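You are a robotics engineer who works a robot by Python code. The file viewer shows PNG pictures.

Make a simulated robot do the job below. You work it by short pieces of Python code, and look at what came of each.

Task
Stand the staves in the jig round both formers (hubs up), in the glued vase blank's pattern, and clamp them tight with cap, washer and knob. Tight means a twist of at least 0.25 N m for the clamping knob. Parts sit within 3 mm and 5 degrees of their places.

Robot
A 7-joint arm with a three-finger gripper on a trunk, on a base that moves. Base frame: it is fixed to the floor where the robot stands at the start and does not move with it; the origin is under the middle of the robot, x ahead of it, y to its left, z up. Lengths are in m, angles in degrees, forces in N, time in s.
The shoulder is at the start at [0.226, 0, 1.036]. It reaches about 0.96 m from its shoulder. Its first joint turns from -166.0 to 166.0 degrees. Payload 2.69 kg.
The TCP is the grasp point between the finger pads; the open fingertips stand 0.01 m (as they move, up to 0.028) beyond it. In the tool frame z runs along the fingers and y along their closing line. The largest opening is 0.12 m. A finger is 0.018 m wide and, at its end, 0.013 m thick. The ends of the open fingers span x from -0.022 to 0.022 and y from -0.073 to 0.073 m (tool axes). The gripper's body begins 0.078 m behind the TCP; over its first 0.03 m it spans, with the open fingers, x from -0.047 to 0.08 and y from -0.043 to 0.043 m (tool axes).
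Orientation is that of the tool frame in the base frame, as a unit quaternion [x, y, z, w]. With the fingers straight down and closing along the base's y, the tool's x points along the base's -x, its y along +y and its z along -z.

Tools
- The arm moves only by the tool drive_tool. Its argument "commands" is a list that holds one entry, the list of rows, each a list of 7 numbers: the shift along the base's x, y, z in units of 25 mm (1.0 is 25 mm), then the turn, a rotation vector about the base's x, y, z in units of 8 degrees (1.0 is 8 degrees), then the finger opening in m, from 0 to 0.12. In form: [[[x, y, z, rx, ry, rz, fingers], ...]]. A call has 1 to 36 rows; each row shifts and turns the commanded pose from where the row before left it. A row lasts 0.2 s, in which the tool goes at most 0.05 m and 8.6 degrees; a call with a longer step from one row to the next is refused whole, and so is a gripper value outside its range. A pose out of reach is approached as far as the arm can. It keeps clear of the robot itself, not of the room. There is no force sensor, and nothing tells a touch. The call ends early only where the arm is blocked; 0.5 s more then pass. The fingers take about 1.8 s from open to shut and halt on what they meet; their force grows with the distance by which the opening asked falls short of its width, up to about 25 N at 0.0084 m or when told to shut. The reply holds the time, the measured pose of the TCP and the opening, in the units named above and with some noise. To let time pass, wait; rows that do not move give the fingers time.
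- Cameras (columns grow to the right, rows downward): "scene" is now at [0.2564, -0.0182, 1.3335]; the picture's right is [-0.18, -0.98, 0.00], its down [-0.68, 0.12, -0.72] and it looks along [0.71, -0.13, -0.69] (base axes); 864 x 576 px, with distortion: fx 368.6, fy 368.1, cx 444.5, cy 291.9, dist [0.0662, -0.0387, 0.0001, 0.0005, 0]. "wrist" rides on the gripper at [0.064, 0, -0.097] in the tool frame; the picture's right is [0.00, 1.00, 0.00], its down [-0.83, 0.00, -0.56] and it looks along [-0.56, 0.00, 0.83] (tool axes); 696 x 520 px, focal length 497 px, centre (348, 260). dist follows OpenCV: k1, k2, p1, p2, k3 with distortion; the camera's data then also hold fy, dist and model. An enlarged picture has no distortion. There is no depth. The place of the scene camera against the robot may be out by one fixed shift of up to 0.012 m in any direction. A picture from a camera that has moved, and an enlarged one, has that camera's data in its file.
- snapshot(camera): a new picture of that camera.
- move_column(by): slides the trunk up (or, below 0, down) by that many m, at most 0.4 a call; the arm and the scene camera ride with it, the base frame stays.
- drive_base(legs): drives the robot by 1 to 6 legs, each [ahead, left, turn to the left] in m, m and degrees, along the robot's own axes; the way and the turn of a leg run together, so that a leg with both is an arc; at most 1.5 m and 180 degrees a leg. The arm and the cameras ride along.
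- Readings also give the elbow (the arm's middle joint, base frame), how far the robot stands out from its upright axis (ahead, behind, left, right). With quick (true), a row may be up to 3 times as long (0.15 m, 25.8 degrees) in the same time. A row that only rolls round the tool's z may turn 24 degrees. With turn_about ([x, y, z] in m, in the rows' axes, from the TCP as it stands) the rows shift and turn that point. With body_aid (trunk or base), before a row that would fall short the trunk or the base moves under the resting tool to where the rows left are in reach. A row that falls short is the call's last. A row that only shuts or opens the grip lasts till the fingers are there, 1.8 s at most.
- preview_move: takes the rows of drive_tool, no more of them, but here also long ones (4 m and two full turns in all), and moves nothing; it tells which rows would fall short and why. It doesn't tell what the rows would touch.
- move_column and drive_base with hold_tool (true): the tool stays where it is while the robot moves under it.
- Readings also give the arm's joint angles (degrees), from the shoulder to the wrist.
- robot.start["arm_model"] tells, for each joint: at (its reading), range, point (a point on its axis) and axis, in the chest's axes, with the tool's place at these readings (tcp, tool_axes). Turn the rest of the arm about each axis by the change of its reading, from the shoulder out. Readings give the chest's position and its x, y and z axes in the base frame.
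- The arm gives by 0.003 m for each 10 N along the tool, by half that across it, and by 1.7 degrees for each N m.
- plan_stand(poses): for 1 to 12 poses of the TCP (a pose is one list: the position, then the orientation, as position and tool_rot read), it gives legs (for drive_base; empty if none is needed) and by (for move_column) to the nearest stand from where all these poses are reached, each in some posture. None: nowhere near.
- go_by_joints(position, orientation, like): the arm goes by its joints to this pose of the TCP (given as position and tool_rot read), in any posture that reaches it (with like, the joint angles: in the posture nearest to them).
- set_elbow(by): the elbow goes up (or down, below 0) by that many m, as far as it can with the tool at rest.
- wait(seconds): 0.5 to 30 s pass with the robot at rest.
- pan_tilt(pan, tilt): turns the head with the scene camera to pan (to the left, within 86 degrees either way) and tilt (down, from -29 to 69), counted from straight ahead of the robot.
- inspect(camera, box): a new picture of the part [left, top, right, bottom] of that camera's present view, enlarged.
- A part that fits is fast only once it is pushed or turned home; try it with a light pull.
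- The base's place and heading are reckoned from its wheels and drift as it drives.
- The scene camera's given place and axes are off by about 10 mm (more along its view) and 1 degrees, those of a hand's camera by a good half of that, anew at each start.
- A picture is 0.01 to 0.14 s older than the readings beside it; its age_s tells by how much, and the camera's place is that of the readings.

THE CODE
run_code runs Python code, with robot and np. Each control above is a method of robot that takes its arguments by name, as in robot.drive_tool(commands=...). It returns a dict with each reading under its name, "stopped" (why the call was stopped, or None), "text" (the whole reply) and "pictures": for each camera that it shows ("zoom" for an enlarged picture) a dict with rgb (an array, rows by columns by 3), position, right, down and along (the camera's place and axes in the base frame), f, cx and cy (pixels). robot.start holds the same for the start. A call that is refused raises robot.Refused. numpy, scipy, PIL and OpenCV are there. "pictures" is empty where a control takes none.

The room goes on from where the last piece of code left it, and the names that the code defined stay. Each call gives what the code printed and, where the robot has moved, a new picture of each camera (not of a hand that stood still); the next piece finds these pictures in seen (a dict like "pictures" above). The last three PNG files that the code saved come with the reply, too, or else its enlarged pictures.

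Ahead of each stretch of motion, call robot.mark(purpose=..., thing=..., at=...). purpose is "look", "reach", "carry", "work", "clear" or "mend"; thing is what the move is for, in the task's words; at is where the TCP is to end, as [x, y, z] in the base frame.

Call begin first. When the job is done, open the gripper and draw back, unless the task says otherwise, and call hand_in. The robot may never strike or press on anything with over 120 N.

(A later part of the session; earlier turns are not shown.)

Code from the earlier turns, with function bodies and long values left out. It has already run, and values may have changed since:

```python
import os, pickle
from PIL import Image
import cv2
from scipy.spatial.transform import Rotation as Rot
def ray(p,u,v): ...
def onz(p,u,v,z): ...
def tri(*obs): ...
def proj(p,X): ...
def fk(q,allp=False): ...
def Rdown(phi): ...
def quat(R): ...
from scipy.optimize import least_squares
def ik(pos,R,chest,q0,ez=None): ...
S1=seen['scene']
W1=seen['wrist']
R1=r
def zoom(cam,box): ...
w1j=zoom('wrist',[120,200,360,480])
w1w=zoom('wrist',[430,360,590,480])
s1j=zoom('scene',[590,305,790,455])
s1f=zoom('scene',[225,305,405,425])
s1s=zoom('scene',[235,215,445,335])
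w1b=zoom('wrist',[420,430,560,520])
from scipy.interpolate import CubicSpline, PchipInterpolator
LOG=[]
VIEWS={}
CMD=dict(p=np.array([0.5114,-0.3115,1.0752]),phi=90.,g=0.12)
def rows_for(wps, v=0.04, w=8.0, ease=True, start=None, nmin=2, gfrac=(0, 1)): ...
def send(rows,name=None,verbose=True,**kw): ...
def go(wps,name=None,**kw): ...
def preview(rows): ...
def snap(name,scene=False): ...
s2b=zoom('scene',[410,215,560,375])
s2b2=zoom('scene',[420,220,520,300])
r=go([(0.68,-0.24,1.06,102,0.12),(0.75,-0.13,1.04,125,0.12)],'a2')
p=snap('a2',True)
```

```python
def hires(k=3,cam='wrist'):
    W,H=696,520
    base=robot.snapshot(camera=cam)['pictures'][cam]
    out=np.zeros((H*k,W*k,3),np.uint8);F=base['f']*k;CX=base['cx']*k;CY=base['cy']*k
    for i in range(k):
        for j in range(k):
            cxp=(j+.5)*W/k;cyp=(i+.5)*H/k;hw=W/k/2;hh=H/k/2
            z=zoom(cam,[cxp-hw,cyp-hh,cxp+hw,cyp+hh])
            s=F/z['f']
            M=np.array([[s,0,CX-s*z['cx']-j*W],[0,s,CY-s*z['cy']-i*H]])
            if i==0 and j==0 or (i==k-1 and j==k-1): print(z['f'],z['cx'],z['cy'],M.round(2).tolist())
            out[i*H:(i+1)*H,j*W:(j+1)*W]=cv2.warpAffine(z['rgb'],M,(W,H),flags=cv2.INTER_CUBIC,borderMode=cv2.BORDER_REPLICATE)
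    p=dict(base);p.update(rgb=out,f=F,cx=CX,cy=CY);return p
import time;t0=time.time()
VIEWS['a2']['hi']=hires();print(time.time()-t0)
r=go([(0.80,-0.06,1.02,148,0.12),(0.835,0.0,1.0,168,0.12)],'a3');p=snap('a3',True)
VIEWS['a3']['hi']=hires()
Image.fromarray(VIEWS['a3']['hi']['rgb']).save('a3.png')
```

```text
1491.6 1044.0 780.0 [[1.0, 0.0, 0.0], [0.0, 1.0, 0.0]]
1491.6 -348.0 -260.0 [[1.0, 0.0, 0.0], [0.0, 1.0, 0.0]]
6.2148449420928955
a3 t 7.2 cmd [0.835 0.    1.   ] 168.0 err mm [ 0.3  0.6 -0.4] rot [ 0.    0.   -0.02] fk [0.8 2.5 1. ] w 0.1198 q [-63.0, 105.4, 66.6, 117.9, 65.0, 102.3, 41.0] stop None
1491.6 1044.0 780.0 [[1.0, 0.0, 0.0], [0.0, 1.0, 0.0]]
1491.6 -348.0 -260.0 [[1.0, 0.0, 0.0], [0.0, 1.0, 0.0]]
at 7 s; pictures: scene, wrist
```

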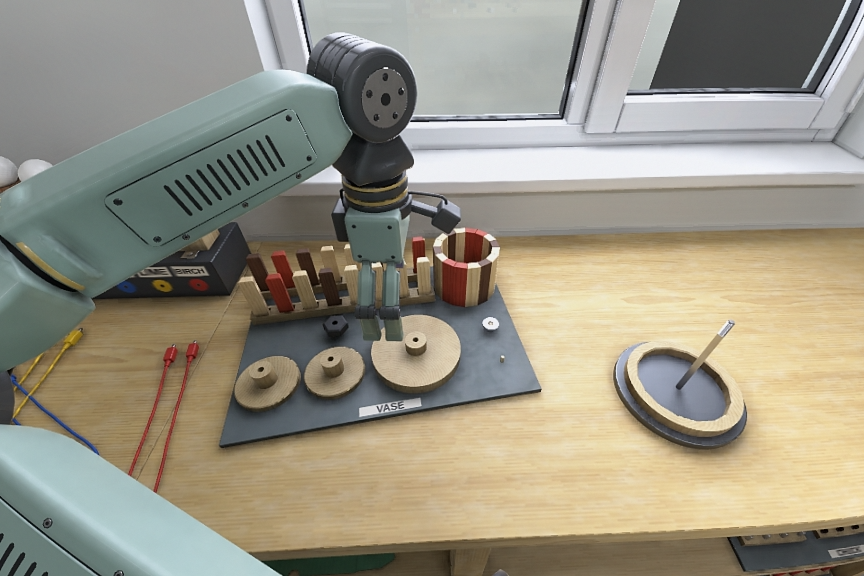

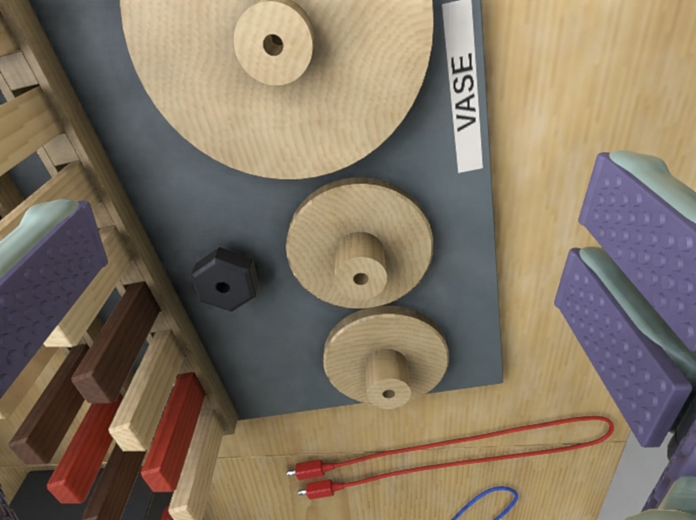

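```python
A2=VIEWS['a2']['pics']['wrist'];A3=VIEWS['a3']['pics']['wrist'];A1=VIEWS['a1']['pics']['wrist']
print('f2',tri((A2,522,369),(A3,360.5,279)));print('f1',tri((A2,607,418),(A3,388.5,394)));print('cap',tri((A2,375.5,302),(A3,273,44.5)));print('knob',tri((A2,445,414),(A3,222,287)))
print('washer',tri((W1,485.5,440),(A1,493,370),(A2,187,219.5)))
print('rodtop',tri((W1,191,461),(A1,128.5,338.5)),'rodbase',tri((W1,235,314),(A1,201,205)))
pickle.dump((VIEWS,LOG),open('state.pkl','wb'))
```

```text
f2 (array([0.8499, 0.1005, 0.8673]), [0.0012, 0.0012])
f1 (array([0.8492, 0.1974, 0.8684]), [0.0009, 0.0009])
cap (array([ 0.8638, -0.0284,  0.8643]), [0.0011, 0.0011])
knob (array([0.9358, 0.1008, 0.852 ]), [0.0006, 0.0006])
washer (array([ 0.8964, -0.1653,  0.8409]), [0.002, 0.0014, 0.0008])
rodtop (array([ 0.7331, -0.4126,  0.9771]), [0.0007, 0.0007]) rodbase (array([ 0.7293, -0.4102,  0.8352]), [0.0014, 0.0014])
at 7 s; pictures: none, as the robot has not moved
```

```python
def hires(k=3,cam='wrist'):
    W,H=696,520
    base=robot.snapshot(camera=cam)['pictures'][cam]
    out=np.zeros((H*k,W*k,3),np.uint8)
    for i in range(k):
        for j in range(k):
            z=zoom(cam,[j*W/k,i*H/k,(j+1)*W/k,(i+1)*H/k])
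            out[i*H:(i+1)*H,j*W:(j+1)*W]=z['rgb']
    p=dict(base);p.update(rgb=out,f=base['f']*k,cx=base['cx']*k,cy=base['cy']*k);return p
robot.mark(purpose='reach',thing='first former',at=[0.85,0.10,0.875])
r=go([(0.848,0.075,0.965,178,0.07),(0.85,0.10,0.925,180,0.055)],'a4',v=0.025);p=snap('a4',True)
VIEWS['a4']['hi']=hires()
```

```text
a4 t 9.0 cmd [0.85  0.1   0.925] 180.0 err mm [0.8 1.2 0.3] rot [0.   0.16 0.  ] fk [0.6 2.2 0.4] w 0.0551 q [-75.1, 100.0, 76.2, 118.3, 74.4, 97.2, 44.5] stop None
at 9 s; pictures: scene, wrist, 073_zoom.png, 074_zoom.png, 075_zoom.png
```

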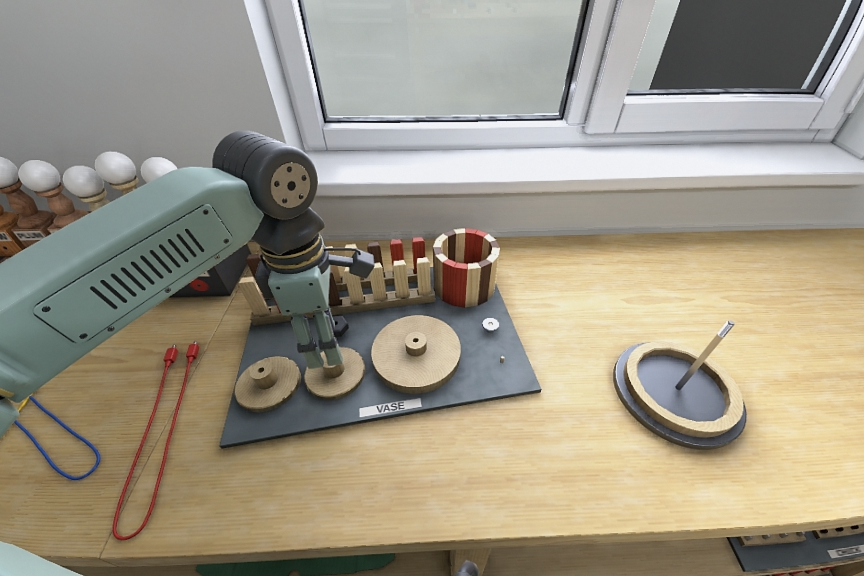

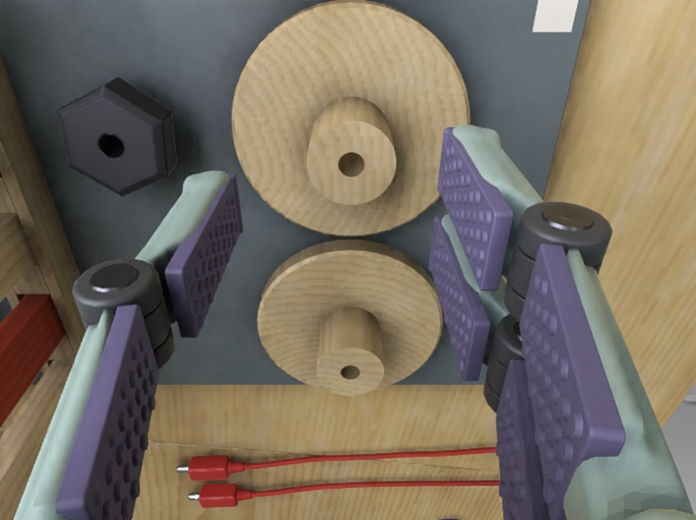

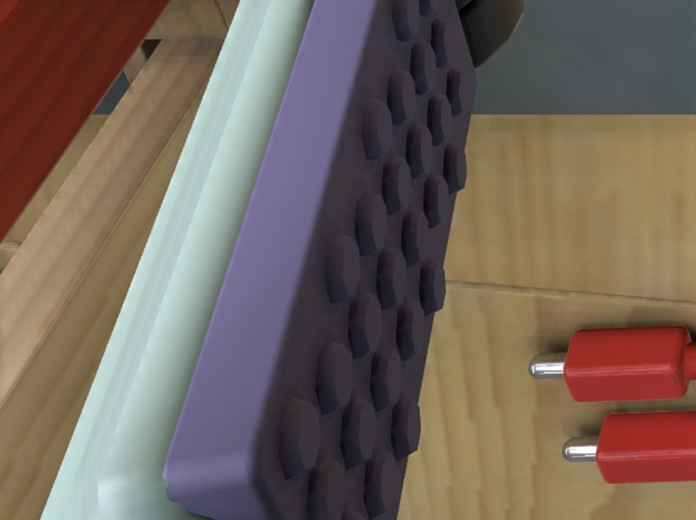

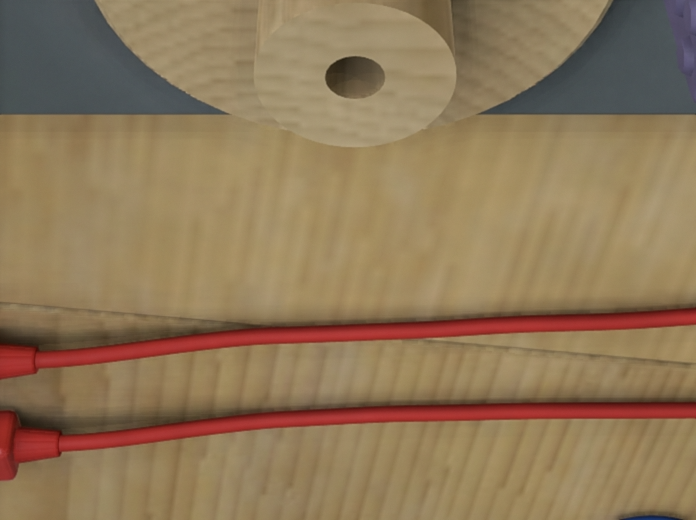

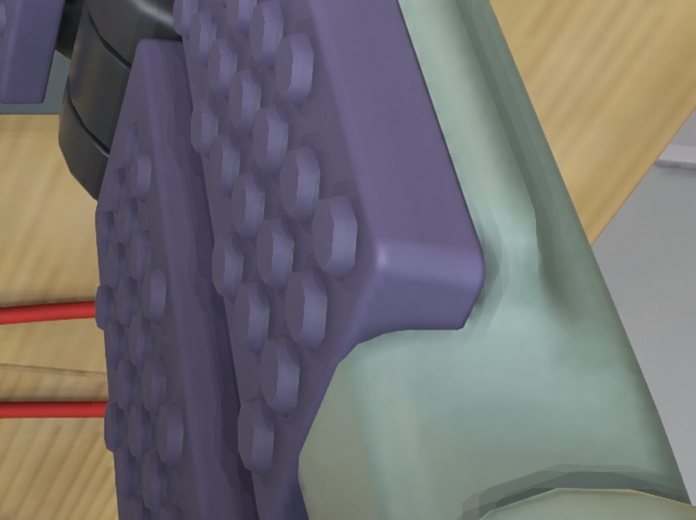

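```python
HE_t=np.array([0.064,0,-0.097])
# nominal hand-eye from readings
def camR(p): return np.stack([p['right'],p['down'],p['along']],1)
for n in ['W1','a1','a2','a3','a4']:
    e=VIEWS[n];p=e['pics']['wrist'];Rt=Rdown(e['phi'])
    print(n,(Rt.T@(p['position']-e['cmd'])),(Rt.T@camR(p)).round(4).ravel())
    Rm=Rot.from_quat(e['r']['tool_rot']).as_matrix()
    print('   ',(Rm.T@(p['position']-e['r']['position'])),(Rm.T@camR(p)).round(4).ravel())
for n in ['W1','a1','a2','a3','a4']:
    print(VIEWS[n]['pics']['scene']['position'],VIEWS[n]['pics']['scene']['along'],VIEWS[n]['r']['chest position'])
```

```text
W1 [ 0.0636 -0.0008 -0.0958] [ 0.0018 -0.831  -0.5563  1.      0.0027 -0.0008  0.0021 -0.5563  0.831 ]
    [ 0.0632 -0.0014 -0.0954] [ 0.0038 -0.831  -0.5563  1.      0.0032  0.002   0.0001 -0.5563  0.831 ]
a1 [ 0.0633  0.001  -0.0982] [ 0.0019 -0.8325 -0.5539  1.      0.0014  0.0014 -0.0005 -0.5539  0.8325]
    [ 0.064  -0.0008 -0.0972] [ 0.0039 -0.8314 -0.5556  1.      0.002   0.0042 -0.0025 -0.5556  0.8314]
a2 [ 0.0649 -0.0012 -0.0972] [ 0.0018 -0.8328 -0.5536  1.      0.0044 -0.0036  0.0054 -0.5535  0.8328]
    [ 0.0651 -0.0016 -0.0956] [ 0.0052 -0.8322 -0.5546  1.      0.0051  0.0015  0.0016 -0.5545  0.8321]
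a3 [ 0.0636 -0.0008 -0.0962] [ 0.0044 -0.831  -0.5562  1.      0.0035  0.0028 -0.0005 -0.5563  0.831 ]
    [ 0.0643 -0.0007 -0.0966] [ 0.0047 -0.831  -0.5562  1.      0.0037  0.003  -0.0005 -0.5563  0.831 ]
a4 [ 0.0633 -0.0016 -0.099 ] [ 0.0048 -0.8319 -0.555   1.      0.0029  0.0043 -0.002  -0.555   0.8319]
    [ 0.0645 -0.0005 -0.0987] [ 0.0048 -0.8319 -0.555   1.      0.0045  0.0019  0.0008 -0.555   0.8319]
[ 0.4833 -0.0188  1.3335] [ 0.7123 -0.1302 -0.6897] [0.3529, -0.0, 1.0352]
[ 0.4836 -0.0189  1.3328] [ 0.7125 -0.1302 -0.6895] [0.3536, -0.001, 1.0355]
[ 0.4838 -0.0188  1.3321] [ 0.7124 -0.1303 -0.6896] [0.3532, 0.0002, 1.0357]
[ 0.4836 -0.0188  1.3321] [ 0.7125 -0.1302 -0.6894] [0.3531, 0.0002, 1.0357]
[ 0.4837 -0.0187  1.3333] [ 0.7125 -0.1303 -0.6895] [0.353, -0.0004, 1.0359]
at 9 s; pictures: none, as the robot has not moved
```

```python
RC0=np.array([[0,-0.8317,-0.5552],[1,0,0],[0,-0.5552,0.8317]]);u_,_,vt_=np.linalg.svd(RC0);RC0=u_@vt_
TC0=np.array([0.064,-0.0005,-0.097])
OBS={'W1':dict(rodtop=(191,461),rodbase=(235,314),washer=(485.7,440),peg=(495.7,391.7)),
'a1':dict(rodtop=(128.4,338.7),rodbase=(201,205),washer=(493,370.3),peg=(505,307)),
'a2':dict(washer=(187,219.7),peg=(235,135),cap=(375.5,302),f2=(522,369),f1=(607,418),knob=(445,414),l1=(553,246),l2=(540,259),p1=(587,489),p2=(609,499)),
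'a3':dict(cap=(273,44.5),f2=(360.5,279),f1=(388.5,394),knob=(222,287),l1=(483,169),l2=(459,172),p1=(287,473),p2=(299,493),tFL=(502,383)),
'a4':dict(f2=(351.5,164),f1=(350.5,372.3),knob=(111,145),l1=(572,32),l2=(532,32),p1=(177,468.7),p2=(188,497))}
def toolpose(n,d=None):
    e=VIEWS[n];R=e.get('R',Rdown(e['phi']));t=e['cmd']
    if d is not None: R=Rot.from_rotvec(d[3:]).as_matrix()@R;t=t+d[:3]
    return R,t
def campose(n,he,d=None):
    R,t=toolpose(n,d);Rc=R@RC0@Rot.from_rotvec(he[3:]).as_matrix();return Rc,t+R@(TC0+he[:3])
def pj(Rc,tc,X,f=497.2,cx=348,cy=260):
    Y=(np.atleast_2d(X)-tc)@Rc;return np.stack([cx+f*Y[:,0]/Y[:,2],cy+f*Y[:,1]/Y[:,2]],1)
names=sorted({k for v in OBS.values() for k in v if sum(k in w for w in OBS.values())>1});vn=list(OBS)
X0=np.array([tri(*[(VIEWS[n]['pics']['wrist'],*OBS[n][k]) for n in vn if k in OBS[n]])[0] for k in names])
def res(x):
    he=x[:6];D=x[6:6+6*len(vn)].reshape(-1,6);X=x[6+6*len(vn):].reshape(-1,3);o=[he[:3]/0.004,he[3:]/0.01,(D[:,:3]/0.0004).ravel(),(D[:,3:]/0.0015).ravel()]
    for i,n in enumerate(vn):
        Rc,tc=campose(n,he,D[i])
        for k,uv in OBS[n].items():
            if k in names:o.append((pj(Rc,tc,X[names.index(k)])[0]-uv)/0.6)
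    return np.concatenate(o)
s=least_squares(res,np.r_[np.zeros(6+6*len(vn)),X0.ravel()],x_scale=0.001)
HE=s.x[:6];C=np.linalg.inv(s.jac.T@s.jac);print('cost',s.cost,HE[:3]*1000,np.degrees(HE[3:]),np.sqrt(np.diag(C))[:3]*1000,np.degrees(np.sqrt(np.diag(C))[3:6]))
D=s.x[6:6+6*len(vn)].reshape(-1,6);print(np.c_[D[:,:3]*1000,np.degrees(D[:,3:])].round(2))
PTS=dict(zip(names,s.x[6+6*len(vn):].reshape(-1,3)))
for i,k in enumerate(names):print(k,PTS[k],(np.sqrt(np.diag(C))[6+6*len(vn)+3*i:][:3]*1000).round(1))
```

```text
cost 13.87443694330138 [ 0.024  -0.2524  0.064 ] [ 0.2315 -0.0922 -0.2687] [1.8541 2.1201 3.9997] [0.2277 0.2035 0.2724]
[[-0.2   0.   -0.06 -0.    0.07  0.05]
 [ 0.21  0.14  0.02  0.03 -0.05 -0.01]
 [ 0.08 -0.23  0.07 -0.05 -0.03 -0.08]
 [-0.13  0.04 -0.12  0.05 -0.02 -0.01]
 [ 0.05  0.05  0.09 -0.04  0.04  0.05]]
cap [ 0.8636 -0.0292  0.8648] [2.2 1.8 4.5]
f1 [0.8498 0.1983 0.8664] [2.2 2.3 4.4]
f2 [0.8501 0.1007 0.8661] [2.  1.7 4.3]
knob [0.9362 0.1003 0.851 ] [2.6 2.1 4.5]
l1 [0.7702 0.0662 0.8256] [1.6 1.3 4.3]
l2 [0.7841 0.0665 0.8244] [1.6 1.3 4.3]
p1 [0.9665 0.3408 0.8187] [3.6 6.3 5.8]
p2 [0.964  0.3732 0.8198] [3.7 6.6 5.7]
peg [ 0.8281 -0.1652  0.8306] [2.3 2.2 4.6]
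rodbase [ 0.7281 -0.4117  0.8337] [3.1 2.6 5.3]
rodtop [ 0.7295 -0.4124  0.9786] [2.8 2.6 4.6]
washer [ 0.9006 -0.1642  0.8335] [2.9 2.5 4.8]
at 9 s; pictures: none, as the robot has not moved
```

```python
def crop(p,box,name,scale=1,pts=None,grid=0):
    x0,y0,x1,y1=[int(v) for v in box];im=p['rgb'][max(y0,0):y1,max(x0,0):x1].copy();x0=max(x0,0);y0=max(y0,0)
    im=cv2.resize(im,None,fx=scale,fy=scale,interpolation=cv2.INTER_CUBIC)
    if pts is not None:
        for u,v in pts: cv2.circle(im,(int(round(((u-x0)*scale-.5)*16)),int(round(((v-y0)*scale-.5)*16))),16,(0,255,0),-1,cv2.LINE_AA,4)
    if name: Image.fromarray(im).save(name)
    return im
H3=VIEWS['a3']['hi'];H4=VIEWS['a4']['hi'];H2=VIEWS['a2']['hi']
a=crop(H4,[450,450,800,1050],None);b=crop(H4,[1250,350,1600,1180],None)
im=np.zeros((830,700,3),np.uint8);im[:600,:350]=a;im[:,350:]=b;Image.fromarray(im).save('f4.png')
a=crop(H3,[0,550,350,1250],None);b=crop(H3,[1638,430,2088,1380],None)
im=np.zeros((950,800,3),np.uint8);im[:700,:350]=a;im[:,350:]=b;Image.fromarray(im).save('f3.png')
```

```text
at 9 s; pictures: f4.png, f3.png
```

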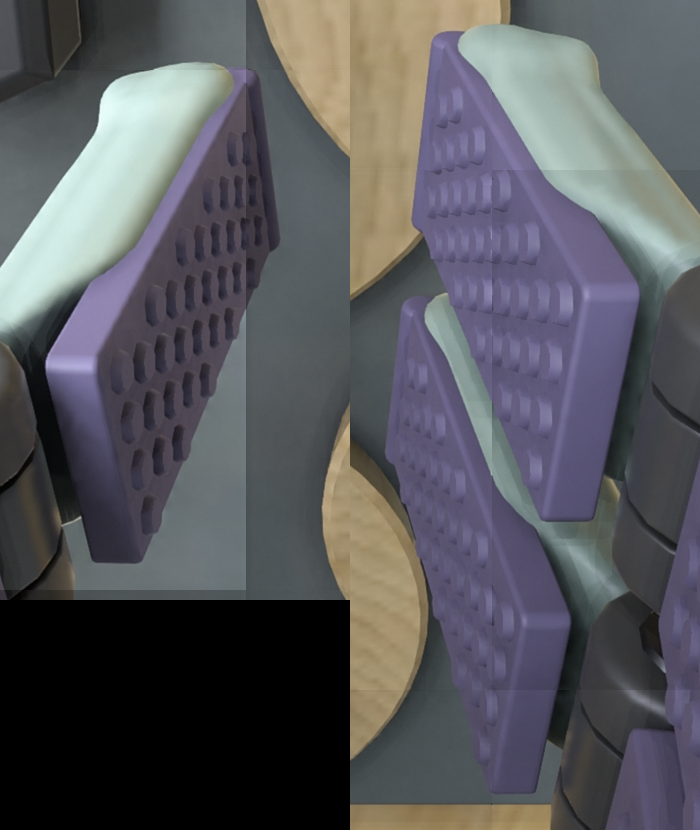

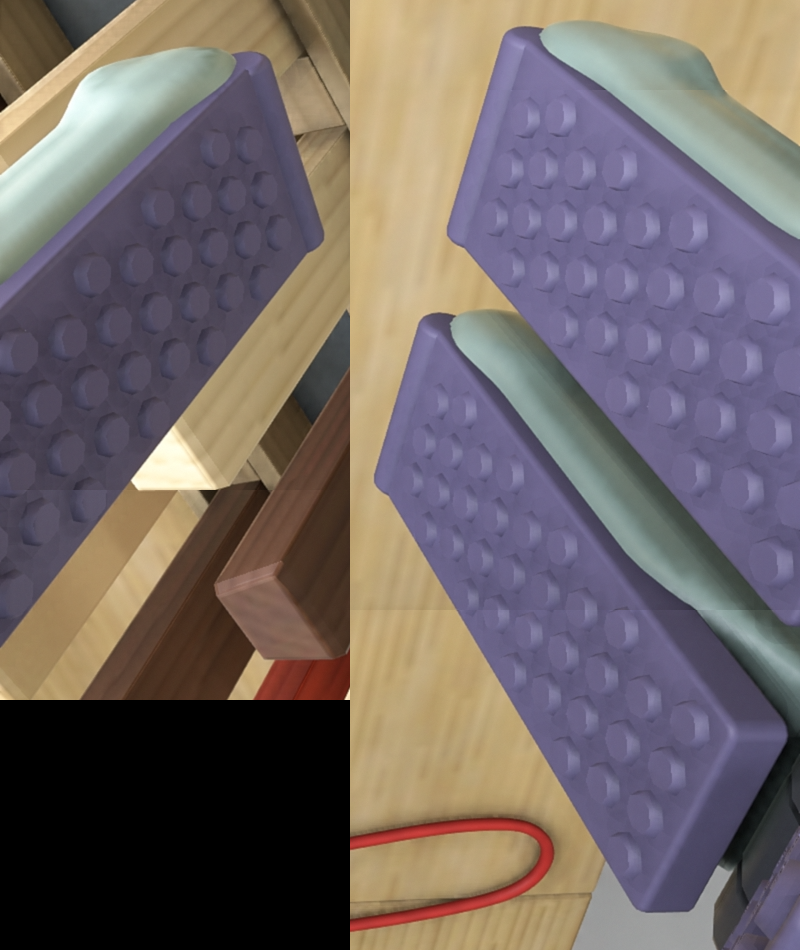

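```python
FING=[(0.1198,[(.009,-1,268,608),(-.009,-1,324,793),(.022,1,1793,462),(.004,1,1735,670),(-.004,1,1709,747),(-.022,1,1662,916)]),
      (0.0551,[(.009,-1,706,524),(-.009,-1,729,693),(.022,1,1332,386),(.004,1,1312,572),(-.004,1,1302,650),(-.022,1,1286,805)])]
def fingres(he,fp):
    Rc=RC0@Rot.from_rotvec(he[3:]).as_matrix();tc=TC0+he[:3];o=[]
    for i,(w,L) in enumerate(FING):
        for j,(x,sg,u,v) in enumerate(L):
            X=[x+(-fp[3] if j%2==0 else fp[3]),sg*(w/2+fp[2]),[0.01,0.026][i]+fp[i]]
            o+=list((pj(Rc,tc,np.array(X))[0]*3-(u,v))/2.5)
    return np.r_[o,fp[0]/0.0005,fp[1]/0.01,fp[2]/0.001,fp[3]/0.0005]
def res2(x): return np.r_[res(x[:-4]),fingres(x[:6],x[-4:])]
s2=least_squares(res2,np.r_[s.x,np.zeros(4)],x_scale=0.001)
HE=s2.x[:6];C=np.linalg.inv(s2.jac.T@s2.jac);print('cost',s2.cost,HE[:3]*1000,np.degrees(HE[3:]),np.sqrt(np.diag(C))[:3]*1000,np.degrees(np.sqrt(np.diag(C))[3:6]),s2.x[-4:]*1000)
print(fingres(HE,s2.x[-4:]).round(1))
D=s2.x[6:6+6*len(vn)].reshape(-1,6);print(np.c_[D[:,:3]*1000,np.degrees(D[:,3:])].round(2))
DV=dict(zip(vn,D))
PTS=dict(zip(names,s2.x[6+6*len(vn):-4].reshape(-1,3)))
for i,k in enumerate(names):print(k,PTS[k],(np.sqrt(np.diag(C))[6+6*len(vn)+3*i:][:3]*1000).round(1))
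def cam(n,p=None):
    e=VIEWS[n];p=dict(p if p is not None else e.get('hi',e['pics']['wrist']))
    Rc,tc=campose(n,HE,DV.get(n));p.update(position=tc,right=Rc[:,0],down=Rc[:,1],along=Rc[:,2]);return p
def rect(p,z,x0,x1,y0,y1,res=0.0004):
    # top-down picture: rows = -x, cols = -y
    xs=np.arange(x1,x0,-res);ys=np.arange(y1,y0,-res);Xg,Yg=np.meshgrid(xs,ys,indexing='ij')
    P=np.stack([Xg.ravel(),Yg.ravel(),np.full(Xg.size,z)],1);uv=proj(p,P)-.5
    uv[(P-p['position'])@p['along']<0.02]=-10
    uv=uv.astype(np.float32).reshape(*Xg.shape,2)
    return cv2.remap(p['rgb'],uv[...,0],uv[...,1],cv2.INTER_LINEAR)
ims=[rect(cam(n),0.82,0.55,1.1,-0.6,0.35,0.0012) for n in ['W1','a1','a2','a3']]
Image.fromarray(np.vstack([np.hstack(ims[:2]),np.hstack(ims[2:])])).save('r.png')
```

```text
cost 19.568109001340744 [ 0.0709  4.2394 -1.5894] [ 0.4001 -0.2854 -0.2284] [0.3416 0.3503 0.6263] [0.1304 0.1278 0.0732] [0.0227 1.7266 0.2475 0.0259]
[-0.5  0.5  0.4 -0.1  0.2 -0.3 -0.6 -0.8  0.2  1.3 -0.1 -0.5  0.2 -0.6  0.1  0.1  0.1 -0.8 -0.2  0.7  0.5  0.2  0.1  0.1  0.   0.2  0.2  0.1]
[[-0.15  0.05 -0.01  0.01  0.04  0.05]
 [ 0.12  0.09 -0.04  0.01 -0.02 -0.01]
 [ 0.18 -0.51  0.01 -0.07 -0.06 -0.07]
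 [-0.16  0.37 -0.2   0.06 -0.01 -0.02]
 [ 0.01  0.    0.25 -0.05  0.05  0.03]]
cap [ 0.859  -0.0293  0.8695] [0.5 0.5 1.5]
f1 [0.846  0.1956 0.8699] [0.5 1.6 1.6]
f2 [0.8461 0.0992 0.8699] [0.4 0.7 1.3]
knob [0.9313 0.0987 0.8549] [0.8 0.8 1.6]
l1 [0.7672 0.0654 0.8298] [0.5 0.5 1.1]
l2 [0.7809 0.0656 0.8286] [0.5 0.5 1.1]
p1 [0.9626 0.338  0.821 ] [2.6 5.8 4.1]
p2 [0.9601 0.3698 0.8221] [2.5 6.2 4. ]
peg [ 0.8248 -0.1634  0.8336] [1.3 0.5 2.1]
rodbase [ 0.7263 -0.4084  0.8357] [2.2 1.4 3.4]
rodtop [ 0.7286 -0.4089  0.9798] [2.1 1.2 2. ]
washer [ 0.8972 -0.1625  0.8359] [2.  0.6 2.5]
at 9 s; pictures: r.png
```

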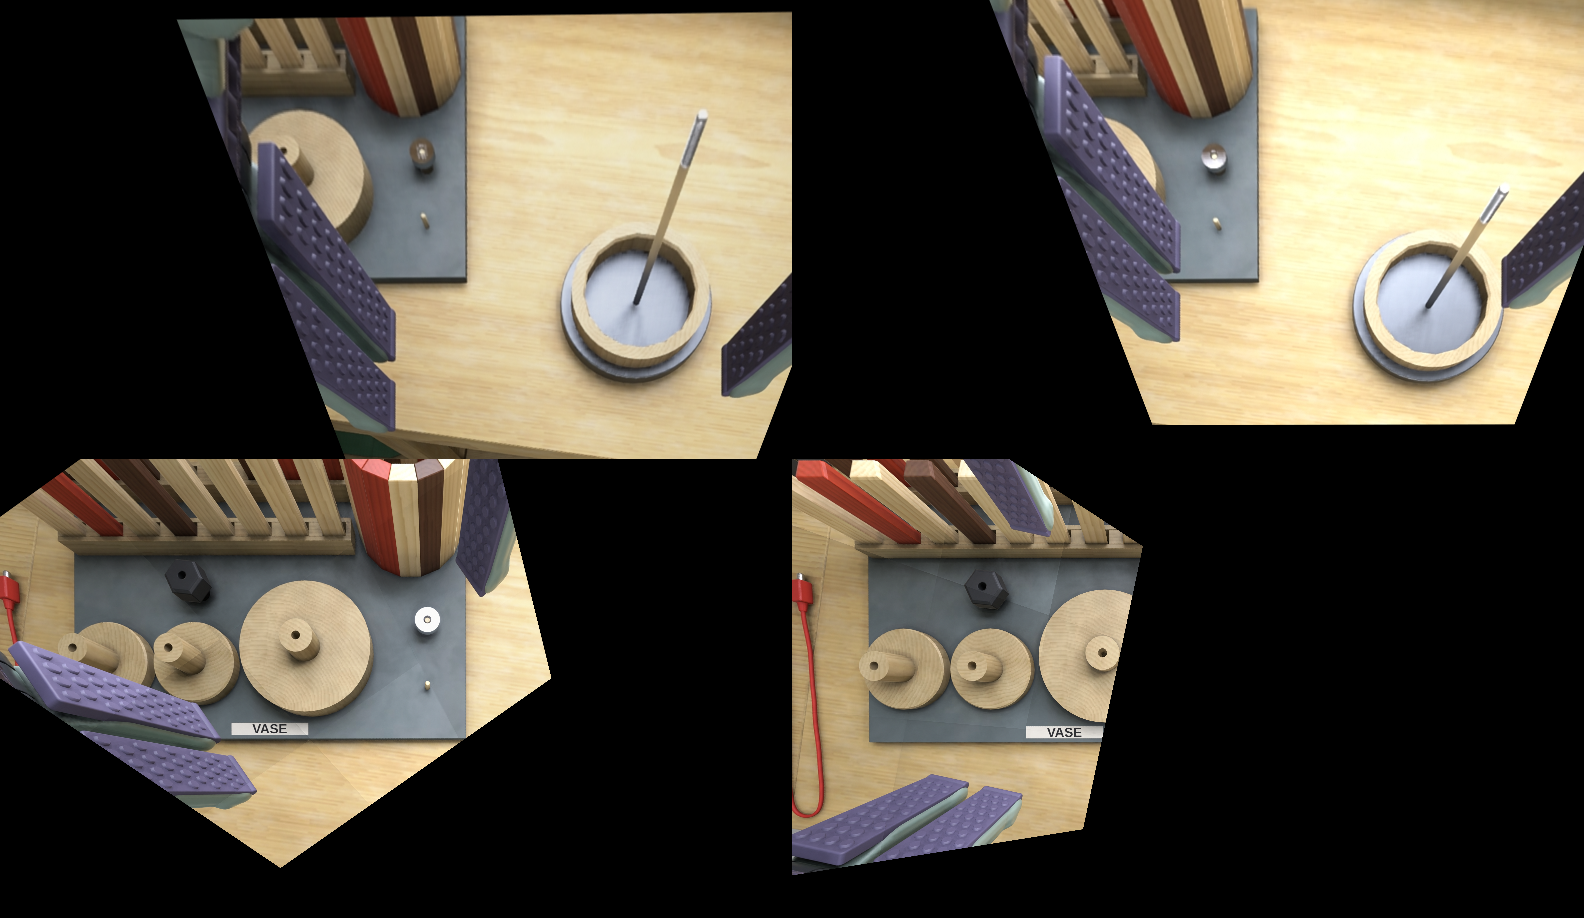

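```python
from scipy.ndimage import map_coordinates, gaussian_filter
_GC={}
def prep(p,sig=1.0):
    k=(id(p['rgb']),sig)
    if k not in _GC:
        if len(_GC)>40:_GC.clear()
        _GC[k]=(p['rgb'],cv2.GaussianBlur(np.log(p['rgb'].astype(np.float32)+25),(0,0),sig))
    return _GC[k][1]
def edge_search(p,uv,nrm,rad,sig=1.0,thr=0.012):
    I=prep(p,sig);s=np.arange(-rad-1,rad+1.01,0.5);tg=np.stack([-nrm[:,1],nrm[:,0]],1)
    acc=0
    for o in (-2,0,2):
        P=uv[:,None,:]+s[None,:,None]*nrm[:,None,:]+o*tg[:,None,:]-.5
        acc=acc+cv2.remap(I,P[...,0].astype(np.float32),P[...,1].astype(np.float32),cv2.INTER_LINEAR,borderMode=cv2.BORDER_REPLICATE)/3
    g=np.linalg.norm(acc[:,2:]-acc[:,:-2],axis=2)/np.sqrt(3);ss=s[1:-1]
    gw=g*(1-0.3*(ss/(rad+.5))**2)
    i=np.clip(gw.argmax(1),1,len(ss)-2);k=np.arange(len(uv));a,b,c=g[k,i-1],g[k,i],g[k,i+1]
    off=ss[i]+0.5*np.clip(0.5*(a-c)/np.minimum(a-2*b+c,-1e-9),-1,1)
    H,W=I.shape[:2]
    ok=(b>thr)&(b>=a)&(b>=c)&(uv[:,0]>4)&(uv[:,0]<W-4)&(uv[:,1]>4)&(uv[:,1]<H-4)
    return uv+off[:,None]*nrm,ok
def circ(c,r,z,a0=0,a1=360,n=48):
    a=np.radians(np.linspace(a0,a1,n,endpoint=False)+(a1-a0)/n/2);P=np.stack([c[0]+r*np.cos(a),c[1]+r*np.sin(a),np.full(n,z)],1)
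    return P,np.stack([-np.sin(a),np.cos(a),0*a],1)
def seg(A,B,n=16,t0=0.05,t1=0.95):
    A=np.array(A,float);B=np.array(B,float);t=np.linspace(t0,t1,n)[:,None];return A+(B-A)*t,np.tile((B-A)/np.linalg.norm(B-A),(n,1))
def hd(p,c): return np.degrees(np.arctan2(p['position'][1]-c[1],p['position'][0]-c[0]))
def near(p,c,r,z,half=70,n=30): h=hd(p,c);return circ(c,r,z,h-half,h+half,n)
def far(p,c,r,z,half=70,n=30): h=hd(p,c)+180;return circ(c,r,z,h-half,h+half,n)
def sil(p,c,r,z0,z1,n=16):
    d=np.array(p['position'][:2])-np.array(c[:2]);L=np.linalg.norm(d);h=np.arctan2(d[1],d[0]);a=np.arccos(min(r/L,1))
    o=[seg([c[0]+r*np.cos(h+s*a),c[1]+r*np.sin(h+s*a),z0],[c[0]+r*np.cos(h+s*a),c[1]+r*np.sin(h+s*a),z1],n) for s in(1,-1)]
    return np.vstack([o[0][0],o[1][0]]),np.vstack([o[0][1],o[1][1]])
def cat(L): return np.vstack([l[0] for l in L]),np.vstack([l[1] for l in L])
def fit(model,x0,free,rads=(8,5,3,2),prior=None,verbose=True,sig=1.0,fs=0.6):
    # model(x)-> list of (picture,points,tangents)
    x=dict(x0)
    def mk(v): y=dict(x);y.update(zip(free,v));return y
    for rad in rads:
        E=[]
        for p,P,T in model(x):
            uv=proj(p,P);t=proj(p,P+1e-4*T)-uv;t/=np.linalg.norm(t,axis=1)[:,None];n=np.stack([-t[:,1],t[:,0]],1)
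            e,ok=edge_search(p,uv,n,rad,sig)
            if p.get('mask') is not None:
                ii=np.clip(uv[:,::-1].astype(int),0,np.array(p['mask'].shape)-1);ok&=~p['mask'][ii[:,0],ii[:,1]]
            E.append((e,n,ok))
        def f(v):
            y=mk(v);o=[(((proj(p,P)-e)*n).sum(1))[ok] for (p,P,T),(e,n,ok) in zip(model(y),E)]
            o=np.concatenate(o);sc=max(fs,rad/4);o=np.sign(o)*sc*np.sqrt(np.log1p((o/sc)**2))
            return np.r_[o,prior(y)] if prior else o
        s=least_squares(f,[x[k] for k in free],x_scale=0.001,max_nfev=25)
        x=mk(s.x)
    rr=np.concatenate([(((proj(p,P)-e)*n).sum(1))[ok] for (p,P,T),(e,n,ok) in zip(model(x),E)])
    sd=np.sqrt(np.diag(np.linalg.pinv(s.jac.T@s.jac)))
    if verbose: print('n',len(rr),'of',sum(len(e[2]) for e in E),'med|r|',np.median(np.abs(rr)).round(2),{k:round(float(x[k]),5) for k in free})
    x['_sd']=dict(zip(free,sd));x['_med']=float(np.median(np.abs(rr)));x['_in']=float((np.abs(rr)<1).sum()/sum(len(e[2]) for e in E))
    return x
def show(model,x,name,size=450,pad=25):
    ims=[]
    for p,P,T in model(x):
        uv=proj(p,P);H,W=p['rgb'].shape[:2];lo=np.clip(uv.min(0)-pad,0,[W-30,H-30]);hi=np.clip(uv.max(0)+pad,lo+20,[W,H]);sc=size/max(hi-lo)
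        im=crop(p,[*lo,*hi],None,sc,uv);o=np.zeros((size+6,size+6,3),np.uint8);im=im[:size+6,:size+6];o[:im.shape[0],:im.shape[1]]=im;ims.append(o)
    k=min(3,len(ims))
    while len(ims)%k: ims.append(ims[0]*0)
    Image.fromarray(np.vstack([np.hstack(ims[i:i+k]) for i in range(0,len(ims),k)])).save(name)
def former_model(ps):
    def m(x):
        c=(x['x'],x['y']);return [(p,*cat([circ(c,x['rh'],x['zt']),circ(c,x['rb'],x['zt'],n=24),near(p,c,x['rd'],x['z0']),circ(c,x['rd'],x['z1'],hd(p,c)+95,hd(p,c)+130,10),circ(c,x['rd'],x['z1'],hd(p,c)-130,hd(p,c)-95,10),near(p,c,x['rh'],x['z2'],60,12)])) for p in ps]
    return m
ps=[cam('a2'),cam('a3'),cam('a4')]
F2=fit(former_model(ps),dict(x=.8461,y=.0992,zt=.8699,rh=.015,rb=.0044,rd=.045,z0=.828,z1=.838,z2=.84),['x','y','zt','rh','rb','rd','z0','z1','z2'],rads=(12,8,5,3))
show(former_model(ps),F2,'m.png')
```

```text
n 304 of 402 med|r| 0.49 {'x': 0.84614, 'y': 0.09949, 'zt': 0.86996, 'rh': 0.01476, 'rb': 0.00431, 'rd': 0.04452, 'z0': 0.83036, 'z1': 0.84169, 'z2': 0.84246}
at 9 s; pictures: m.png
```

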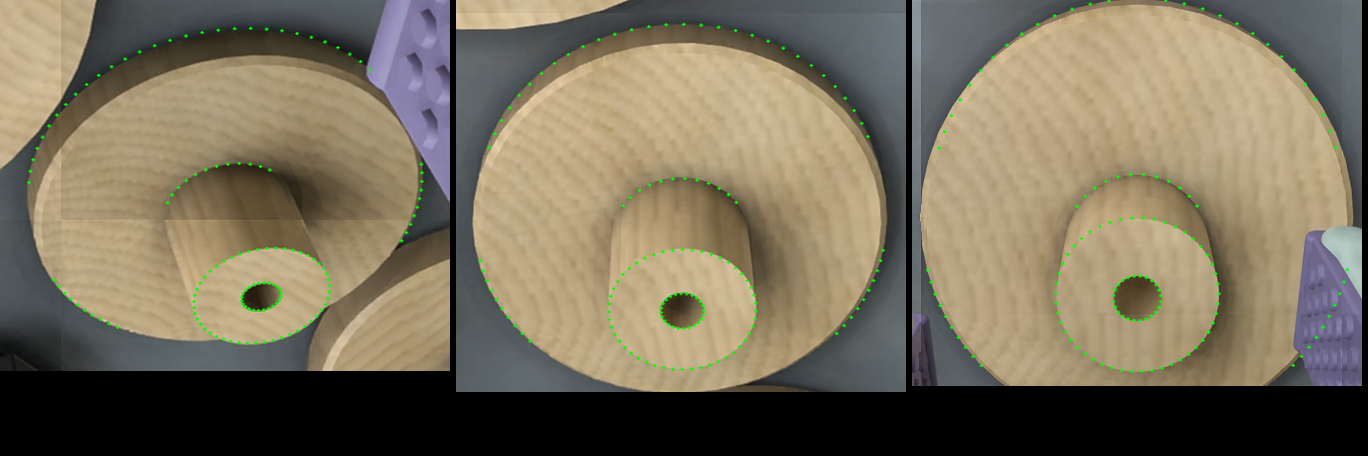

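```python
F1=fit(former_model(ps[1:]),dict(F2,x=.846,y=.1956),['x','y','zt','rh','rb','rd','z0','z2'],rads=(12,8,5,3))
def cap_model(ps):
    def m(x):
        c=(x['x'],x['y']);return [(p,*cat([circ(c,x['rh'],x['zt']),circ(c,x['rb'],x['zt'],n=24),circ(c,x['rd'],x['z1'],n=72)])) for p in ps]
    return m
CP=fit(cap_model(ps[:2]),dict(x=.859,y=-.0293,zt=.8695,rh=.015,rb=.0044,rd=.068,z1=.849),['x','y','zt','rh','rb','rd','z1'],rads=(20,12,8,5,3))
show(cap_model(ps[:2]),CP,'m1.png')
def poly(c,ap,z,ang,n=4,ks=range(16),t0=0.15,t1=0.85):
    R=ap/np.cos(np.pi/16);L=[]
    for k in ks:
        a=np.radians(ang+22.5*k-11.25);b=a+np.pi/8
        L.append(seg([c[0]+R*np.cos(a),c[1]+R*np.sin(a),z],[c[0]+R*np.cos(b),c[1]+R*np.sin(b),z],n,t0,t1))
    return cat(L)
A1j=cam('a1',VIEWS['a1']['z']['j']);W1j=cam('W1',w1j);A1t=cam('a1',VIEWS['a1']['z']['top'])
Image.fromarray(np.hstack([rect(A1j,0.855,0.63,0.82,-0.5,-0.31,0.0003),rect(W1j,0.855,0.63,0.82,-0.5,-0.31,0.0003)])).save('r.png')
Image.fromarray(A1j['rgb']).save('a1j.png')
```

```text
n 227 of 268 med|r| 0.5 {'x': 0.84609, 'y': 0.19528, 'zt': 0.87032, 'rh': 0.0147, 'rb': 0.00426, 'rd': 0.04455, 'z0': 0.83229, 'z2': 0.84291}
n 238 of 288 med|r| 0.18 {'x': 0.85909, 'y': -0.02909, 'zt': 0.86975, 'rh': 0.01679, 'rb': 0.00439, 'rd': 0.0711, 'z1': 0.8501}
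at 9 s; pictures: m1.png, r.png, a1j.png
```

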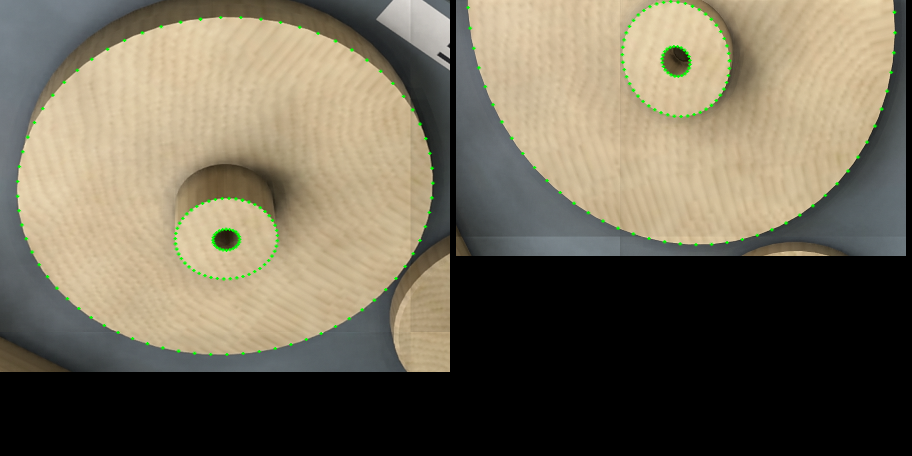

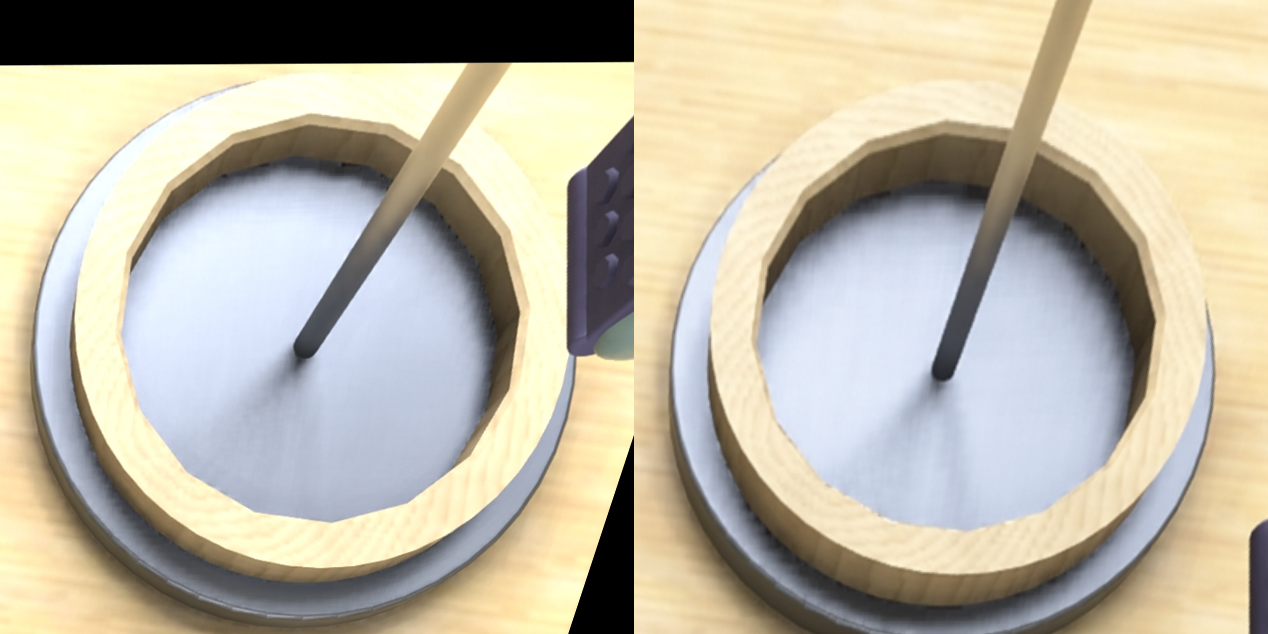

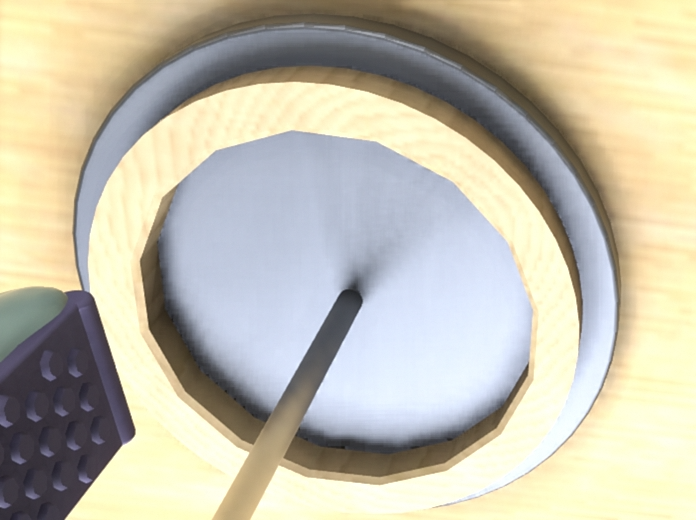

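```python
def jig_parts(p,x,rod=True,zr=(0.86,0.95)):
    c=(x['jx'],x['jy']);L=[poly(c,x['jap'],x['jz'],x['ja']),near(p,c,x['jro'],x['jz'],110,50)]
    if rod: L.append(sil(p,c,x['jrr'],*zr,20))
    return cat(L)
def jig_model(ps): return lambda x:[(p,*jig_parts(p,x)) for p in ps]
J=fit(jig_model([A1j,W1j]),dict(jx=.7275,jy=-.409,jz=.856,jap=.0598,ja=-7.6,jro=.0735,jrr=.004),['jx','jy','jz','jap','ja','jro','jrr'],rads=(10,6,4,2))
show(jig_model([A1j,W1j]),J,'m1.png',600)
def blank_parts(p,x):
    c=(x['bx'],x['by']);return cat([poly(c,x['bo'],x['bz'],x['ba']),poly(c,x['bi'],x['bz'],x['ba'])])
B=tri((cam('a2',A2),102,417),(s2b2,413,186));print(B)
Image.fromarray(rect(cam('a2'),0.925,0.92,1.09,-0.24,-0.07,0.0003)).save('r.png')
```

```text
n 198 of 308 med|r| 0.3 {'jx': 0.72779, 'jy': -0.40887, 'jz': 0.84884, 'jap': 0.06146, 'ja': -8.12447, 'jro': 0.07609, 'jrr': 0.0039}
(array([ 0.9775, -0.1485,  0.9499]), [0.0051, 0.0051])
at 9 s; pictures: m1.png, r.png
```

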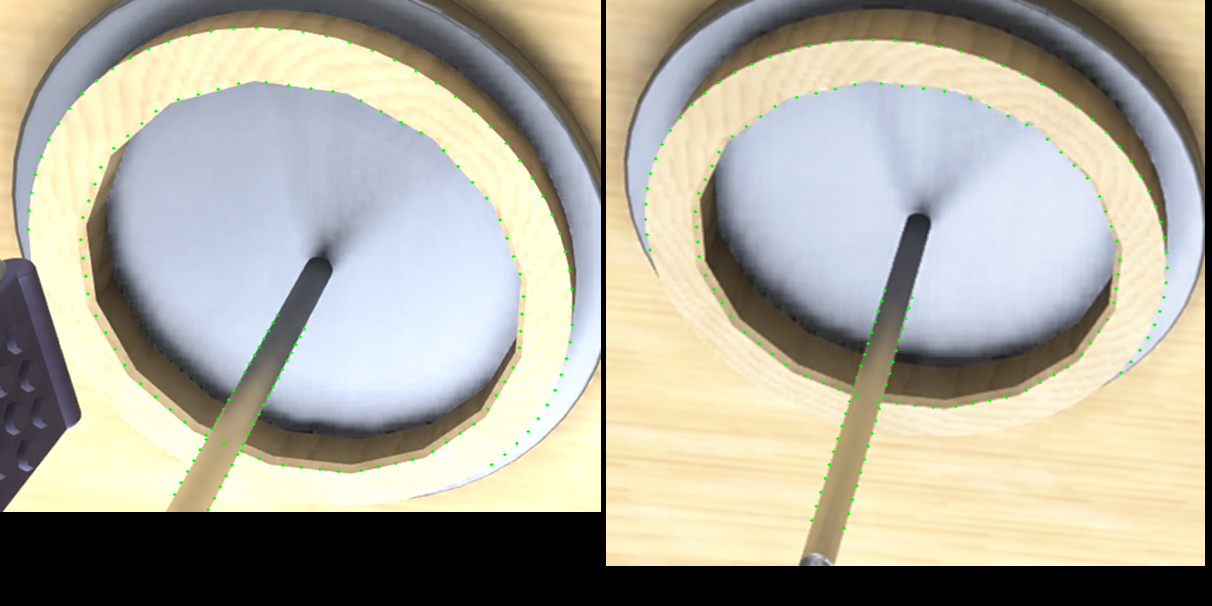

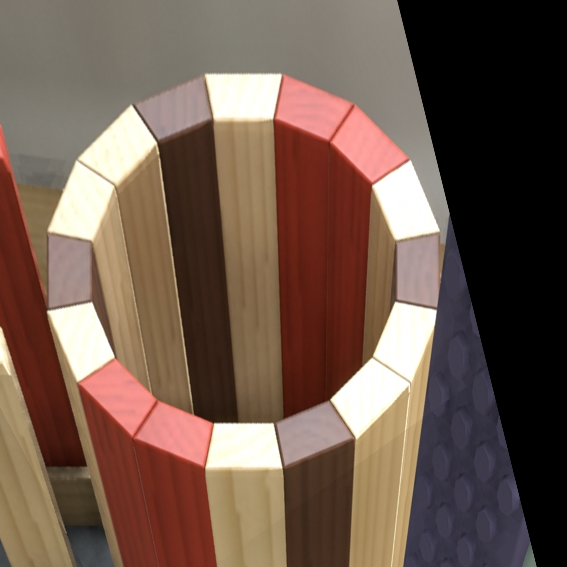

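```python
def setpose(p,Rc,tc): p=dict(p);p.update(position=tc,right=Rc[:,0],down=Rc[:,1],along=Rc[:,2]);return p
def vec(x,pre): return np.array([x[pre+str(i)] for i in range(6)])
RS0=camR(S1);u_,_,vt_=np.linalg.svd(RS0);RS0=u_@vt_;TS0=np.array([0.4836,-0.0188,1.3326])
def wc(x,n,p): return setpose(p,*campose(n,vec(x,'he'),vec(x,n+'_')))
def sc(x,p): d=vec(x,'sc');return setpose(p,Rot.from_rotvec(d[3:]).as_matrix()@RS0,TS0+d[:3])
# first scene pose from points
SP=[(s1f,(175,308),[.8461,.1953,.87]),(s1f,(502,260),[.8461,.0995,.87]),(s1f,(522,87),PTS['knob']),(s1s,(741,559),[.8591,-.0291,.8698]),(s2b,(454,392),PTS['washer']),(s1j,(587,66),PTS['rodtop']),(s1j,(388,315),[.7278,-.4089,.834]),(s2b2,(413,186),[1.0087,-.1429,.925])]
def f(d):
    x={'sc%d'%i:d[i] for i in range(6)}
    return np.r_[np.concatenate([(proj(sc(x,p),np.array(X))[0]-uv)/2 for p,uv,X in SP]),d[:3]/0.012,d[3:]/0.017]
ss=least_squares(f,np.zeros(6),x_scale=0.001);print(ss.x,ss.fun.round(1))
X={'sc%d'%i:ss.x[i] for i in range(6)};X.update({'he%d'%i:HE[i] for i in range(6)})
for n in vn:X.update({n+'_%d'%i:DV[n][i] for i in range(6)})
X.update({'fp%d'%i:s2.x[-4+i] for i in range(4)})
X.update(f1x=F1['x'],f1y=F1['y'],f2x=F2['x'],f2y=F2['y'],fzt=.87,frh=.01475,frb=.0043,frd=.0445,cx=CP['x'],cy=CP['y'],czt=CP['zt'],crh=CP['rh'],crd=CP['rd'],cz1=CP['z1'],
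 jx=J['jx'],jy=J['jy'],jz=J['jz'],jap=J['jap'],ja=J['ja'],jro=J['jro'],jrr=.004,jap2=J['jap']-.0015,jz2=J['jz']-.0015,bx=1.0087,by=-.1429,bz=.925,bo=.0586,bi=.0456,ba=-1.,wx=.8972,wy=-.1625,wz=.838,wr=.013,tz=.829)
def fparts(p,x,k): c=(x[k+'x'],x[k+'y']);return cat([circ(c,x['frh'],x['fzt'],n=32),circ(c,x['frb'],x['fzt'],n=20)])
def cparts(p,x): c=(x['cx'],x['cy']);return cat([circ(c,x['crh'],x['czt'],n=32),circ(c,x['frb'],x['czt'],n=20),circ(c,x['crd'],x['cz1'],n=64)])
def wparts(p,x): return circ((x['wx'],x['wy']),x['wr'],x['wz'],n=24)
def jparts(p,x,h,zr=(0.86,0.95),rod=True):
    c=(x['jx'],x['jy']);k0=int(round((h+8)/22.5))
    L=[poly(c,x['jap'],x['jz'],x['ja'],ks=range(k0+5,k0+12)),poly(c,x['jap2'],x['jz2'],x['ja'],ks=list(range(k0+5,k0+12))+([k0-3,k0+3] if p['position'][2]<1.25 else [])),circ(c,x['jro'],x['jz'],h-80,h+80,40)]
    if rod:L.append(sil(p,c,x['jrr'],*zr,20))
    return cat(L)
JC=(.7278,-.409)
def big(x):
    o=[]
    def add(p,*L): o.append((p,*cat(list(L))))
    p=wc(x,'W1',w1j);add(p,jparts(p,x,160))
    p=wc(x,'W1',w1w);add(p,wparts(p,x))
    p=wc(x,'a1',VIEWS['a1']['z']['j']);add(p,jparts(p,x,148,(0.86,0.92)))
    p=wc(x,'a1',VIEWS['a1']['z']['top']);add(p,sil(p,(x['jx'],x['jy']),x['jrr'],.935,.955,10))
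    p=wc(x,'a1',A1);add(p,wparts(p,x),poly((x['bx'],x['by']),x['bo'],x['bz'],x['ba'],ks=range(6,11)))
    p=wc(x,'a2',H2);add(p,fparts(p,x,'f2'),cparts(p,x),wparts(p,x),blank_parts(p,x))
    p=wc(x,'a3',H3);add(p,fparts(p,x,'f2'),fparts(p,x,'f1'),cparts(p,x))
    p=wc(x,'a4',H4);add(p,fparts(p,x,'f2'),fparts(p,x,'f1'))
    p=sc(x,s1j);add(p,jparts(p,x,122))
    p=sc(x,s1f);add(p,fparts(p,x,'f2'),fparts(p,x,'f1'))
    p=sc(x,s2b2);add(p,blank_parts(p,x))
    p=sc(x,s2b);add(p,wparts(p,x))
    p=sc(x,s4c);add(p,cparts(p,x))
    return o
s4c=zoom('scene',[350,300,500,400])
def prior(x,vs=None):
    o=[vec(x,'he')[:3]/0.005,vec(x,'he')[3:]/0.01,vec(x,'sc')[:3]/0.012,vec(x,'sc')[3:]/0.02,fingres(vec(x,'he'),[x['fp%d'%i] for i in range(4)])]
    for n in (vs or vn):d=vec(x,n+'_');o+=[d[:3]/0.0004,d[3:]/0.0012]
    return np.concatenate(o)*0.7
free=[k for k in X if k not in('tz',)]
t0=time.time();X=fit(big,X,free,rads=(8,4,2.5),prior=prior);print(time.time()-t0)
print({k:round(v*1000,2) for k,v in X['_sd'].items() if k[:2] in('he','jx','jy','jz','f2','fz')})
show(big,X,'m.png',400)
```

```text
[ 0.0129  0.0242 -0.0046 -0.0145  0.0146 -0.0146] [ 1.4 -0.6  1.2 -0.6 -1.  -0.8  1.5 -1.  -3.  -0.1  1.9  1.6  1.3 -1.  -3.3  1.6  1.1  2.  -0.4 -0.9  0.9 -0.9]
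code21:55: RuntimeWarning: invalid value encountered in sqrt
  sd=np.sqrt(np.diag(np.linalg.pinv(s.jac.T@s.jac)))
n 1342 of 1528 med|r| 0.19 {'sc0': 0.00579, 'sc1': 0.01506, 'sc2': -0.00449, 'sc3': -0.00452, 'sc4': 0.0058, 'sc5': -0.00304, 'he0': 0.00035, 'he1': 0.00383, 'he2': -0.00159, 'he3': 0.00513, 'he4': -0.00229, 'he5': -0.00396, 'W1_0': -7e-05, 'W1_1': 0.00032, 'W1_2': -0.00011, 'W1_3': 0.00117, 'W1_4': -0.00095, 'W1_5': 0.00067, 'a1_0': 0.00057, 'a1_1': 0.00028, 'a1_2': 0.00015, 'a1_3': 0.00115, 'a1_4': -0.00107, 'a1_5': -0.00032, 'a2_0': -0.00081, 'a2_1': -0.00134, 'a2_2': 0.00011, 'a2_3': -0.00458, 'a2_4': -0.0004, 'a2_5': -0.00139, 'a3_0': 0.00017, 'a3_1': 0.00031, 'a3_2': -0.00037, 'a3_3': 0.00052, 'a3_4': 0.00108, 'a3_5': 0.00026, 'a4_0': 0.00014, 'a4_1': 0.00041, 'a4_2': 0.00023, 'a4_3': 2e-05, 'a4_4': 0.00031, 'a4_5': 0.00096, 'fp0': 1e-05, 'fp1': 0.00171, 'fp2': 0.00028, 'fp3': 1e-05, 'f1x': 0.84594, 'f1y': 0.1986, 'f2x': 0.84617, 'f2y': 0.10092, 'fzt': 0.86789, 'frh': 0.01494, 'frb': 0.00438, 'frd': 151252153.93338, 'cx': 0.85953, 'cy': -0.02859, 'czt': 0.86711, 'crh': 0.01697, 'crd': 0.07182, 'cz1': 0.84718, 'jx': 0.72836, 'jy': -0.40785, 'jz': 0.84867, 'jap': 0.05925, 'ja': -7.86433, 'jro': 0.07563, 'jrr': 0.00393, 'jap2': 0.06023, 'jz2': 0.84726, 'bx': 1.01179, 'by': -0.14335, 'bz': 0.92253, 'bo': 0.0597, 'bi': 0.04619, 'ba': 0.10652, 'wx': 0.89153, 'wy': -0.16322, 'wz': 0.84337, 'wr': 0.01396}
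30.50487756729126
{'he0': np.float64(0.35), 'he1': np.float64(0.21), 'he2': np.float64(0.87), 'he3': np.float64(1.04), 'he4': np.float64(1.22), 'he5': np.float64(1.33), 'f2x': np.float64(0.42), 'f2y': np.float64(0.6), 'fzt': np.float64(1.03), 'jx': np.float64(0.68), 'jy': np.float64(0.48), 'jz': np.float64(1.11), 'jz2': np.float64(1.15)}
at 9 s; pictures: none, as the robot has not moved
```

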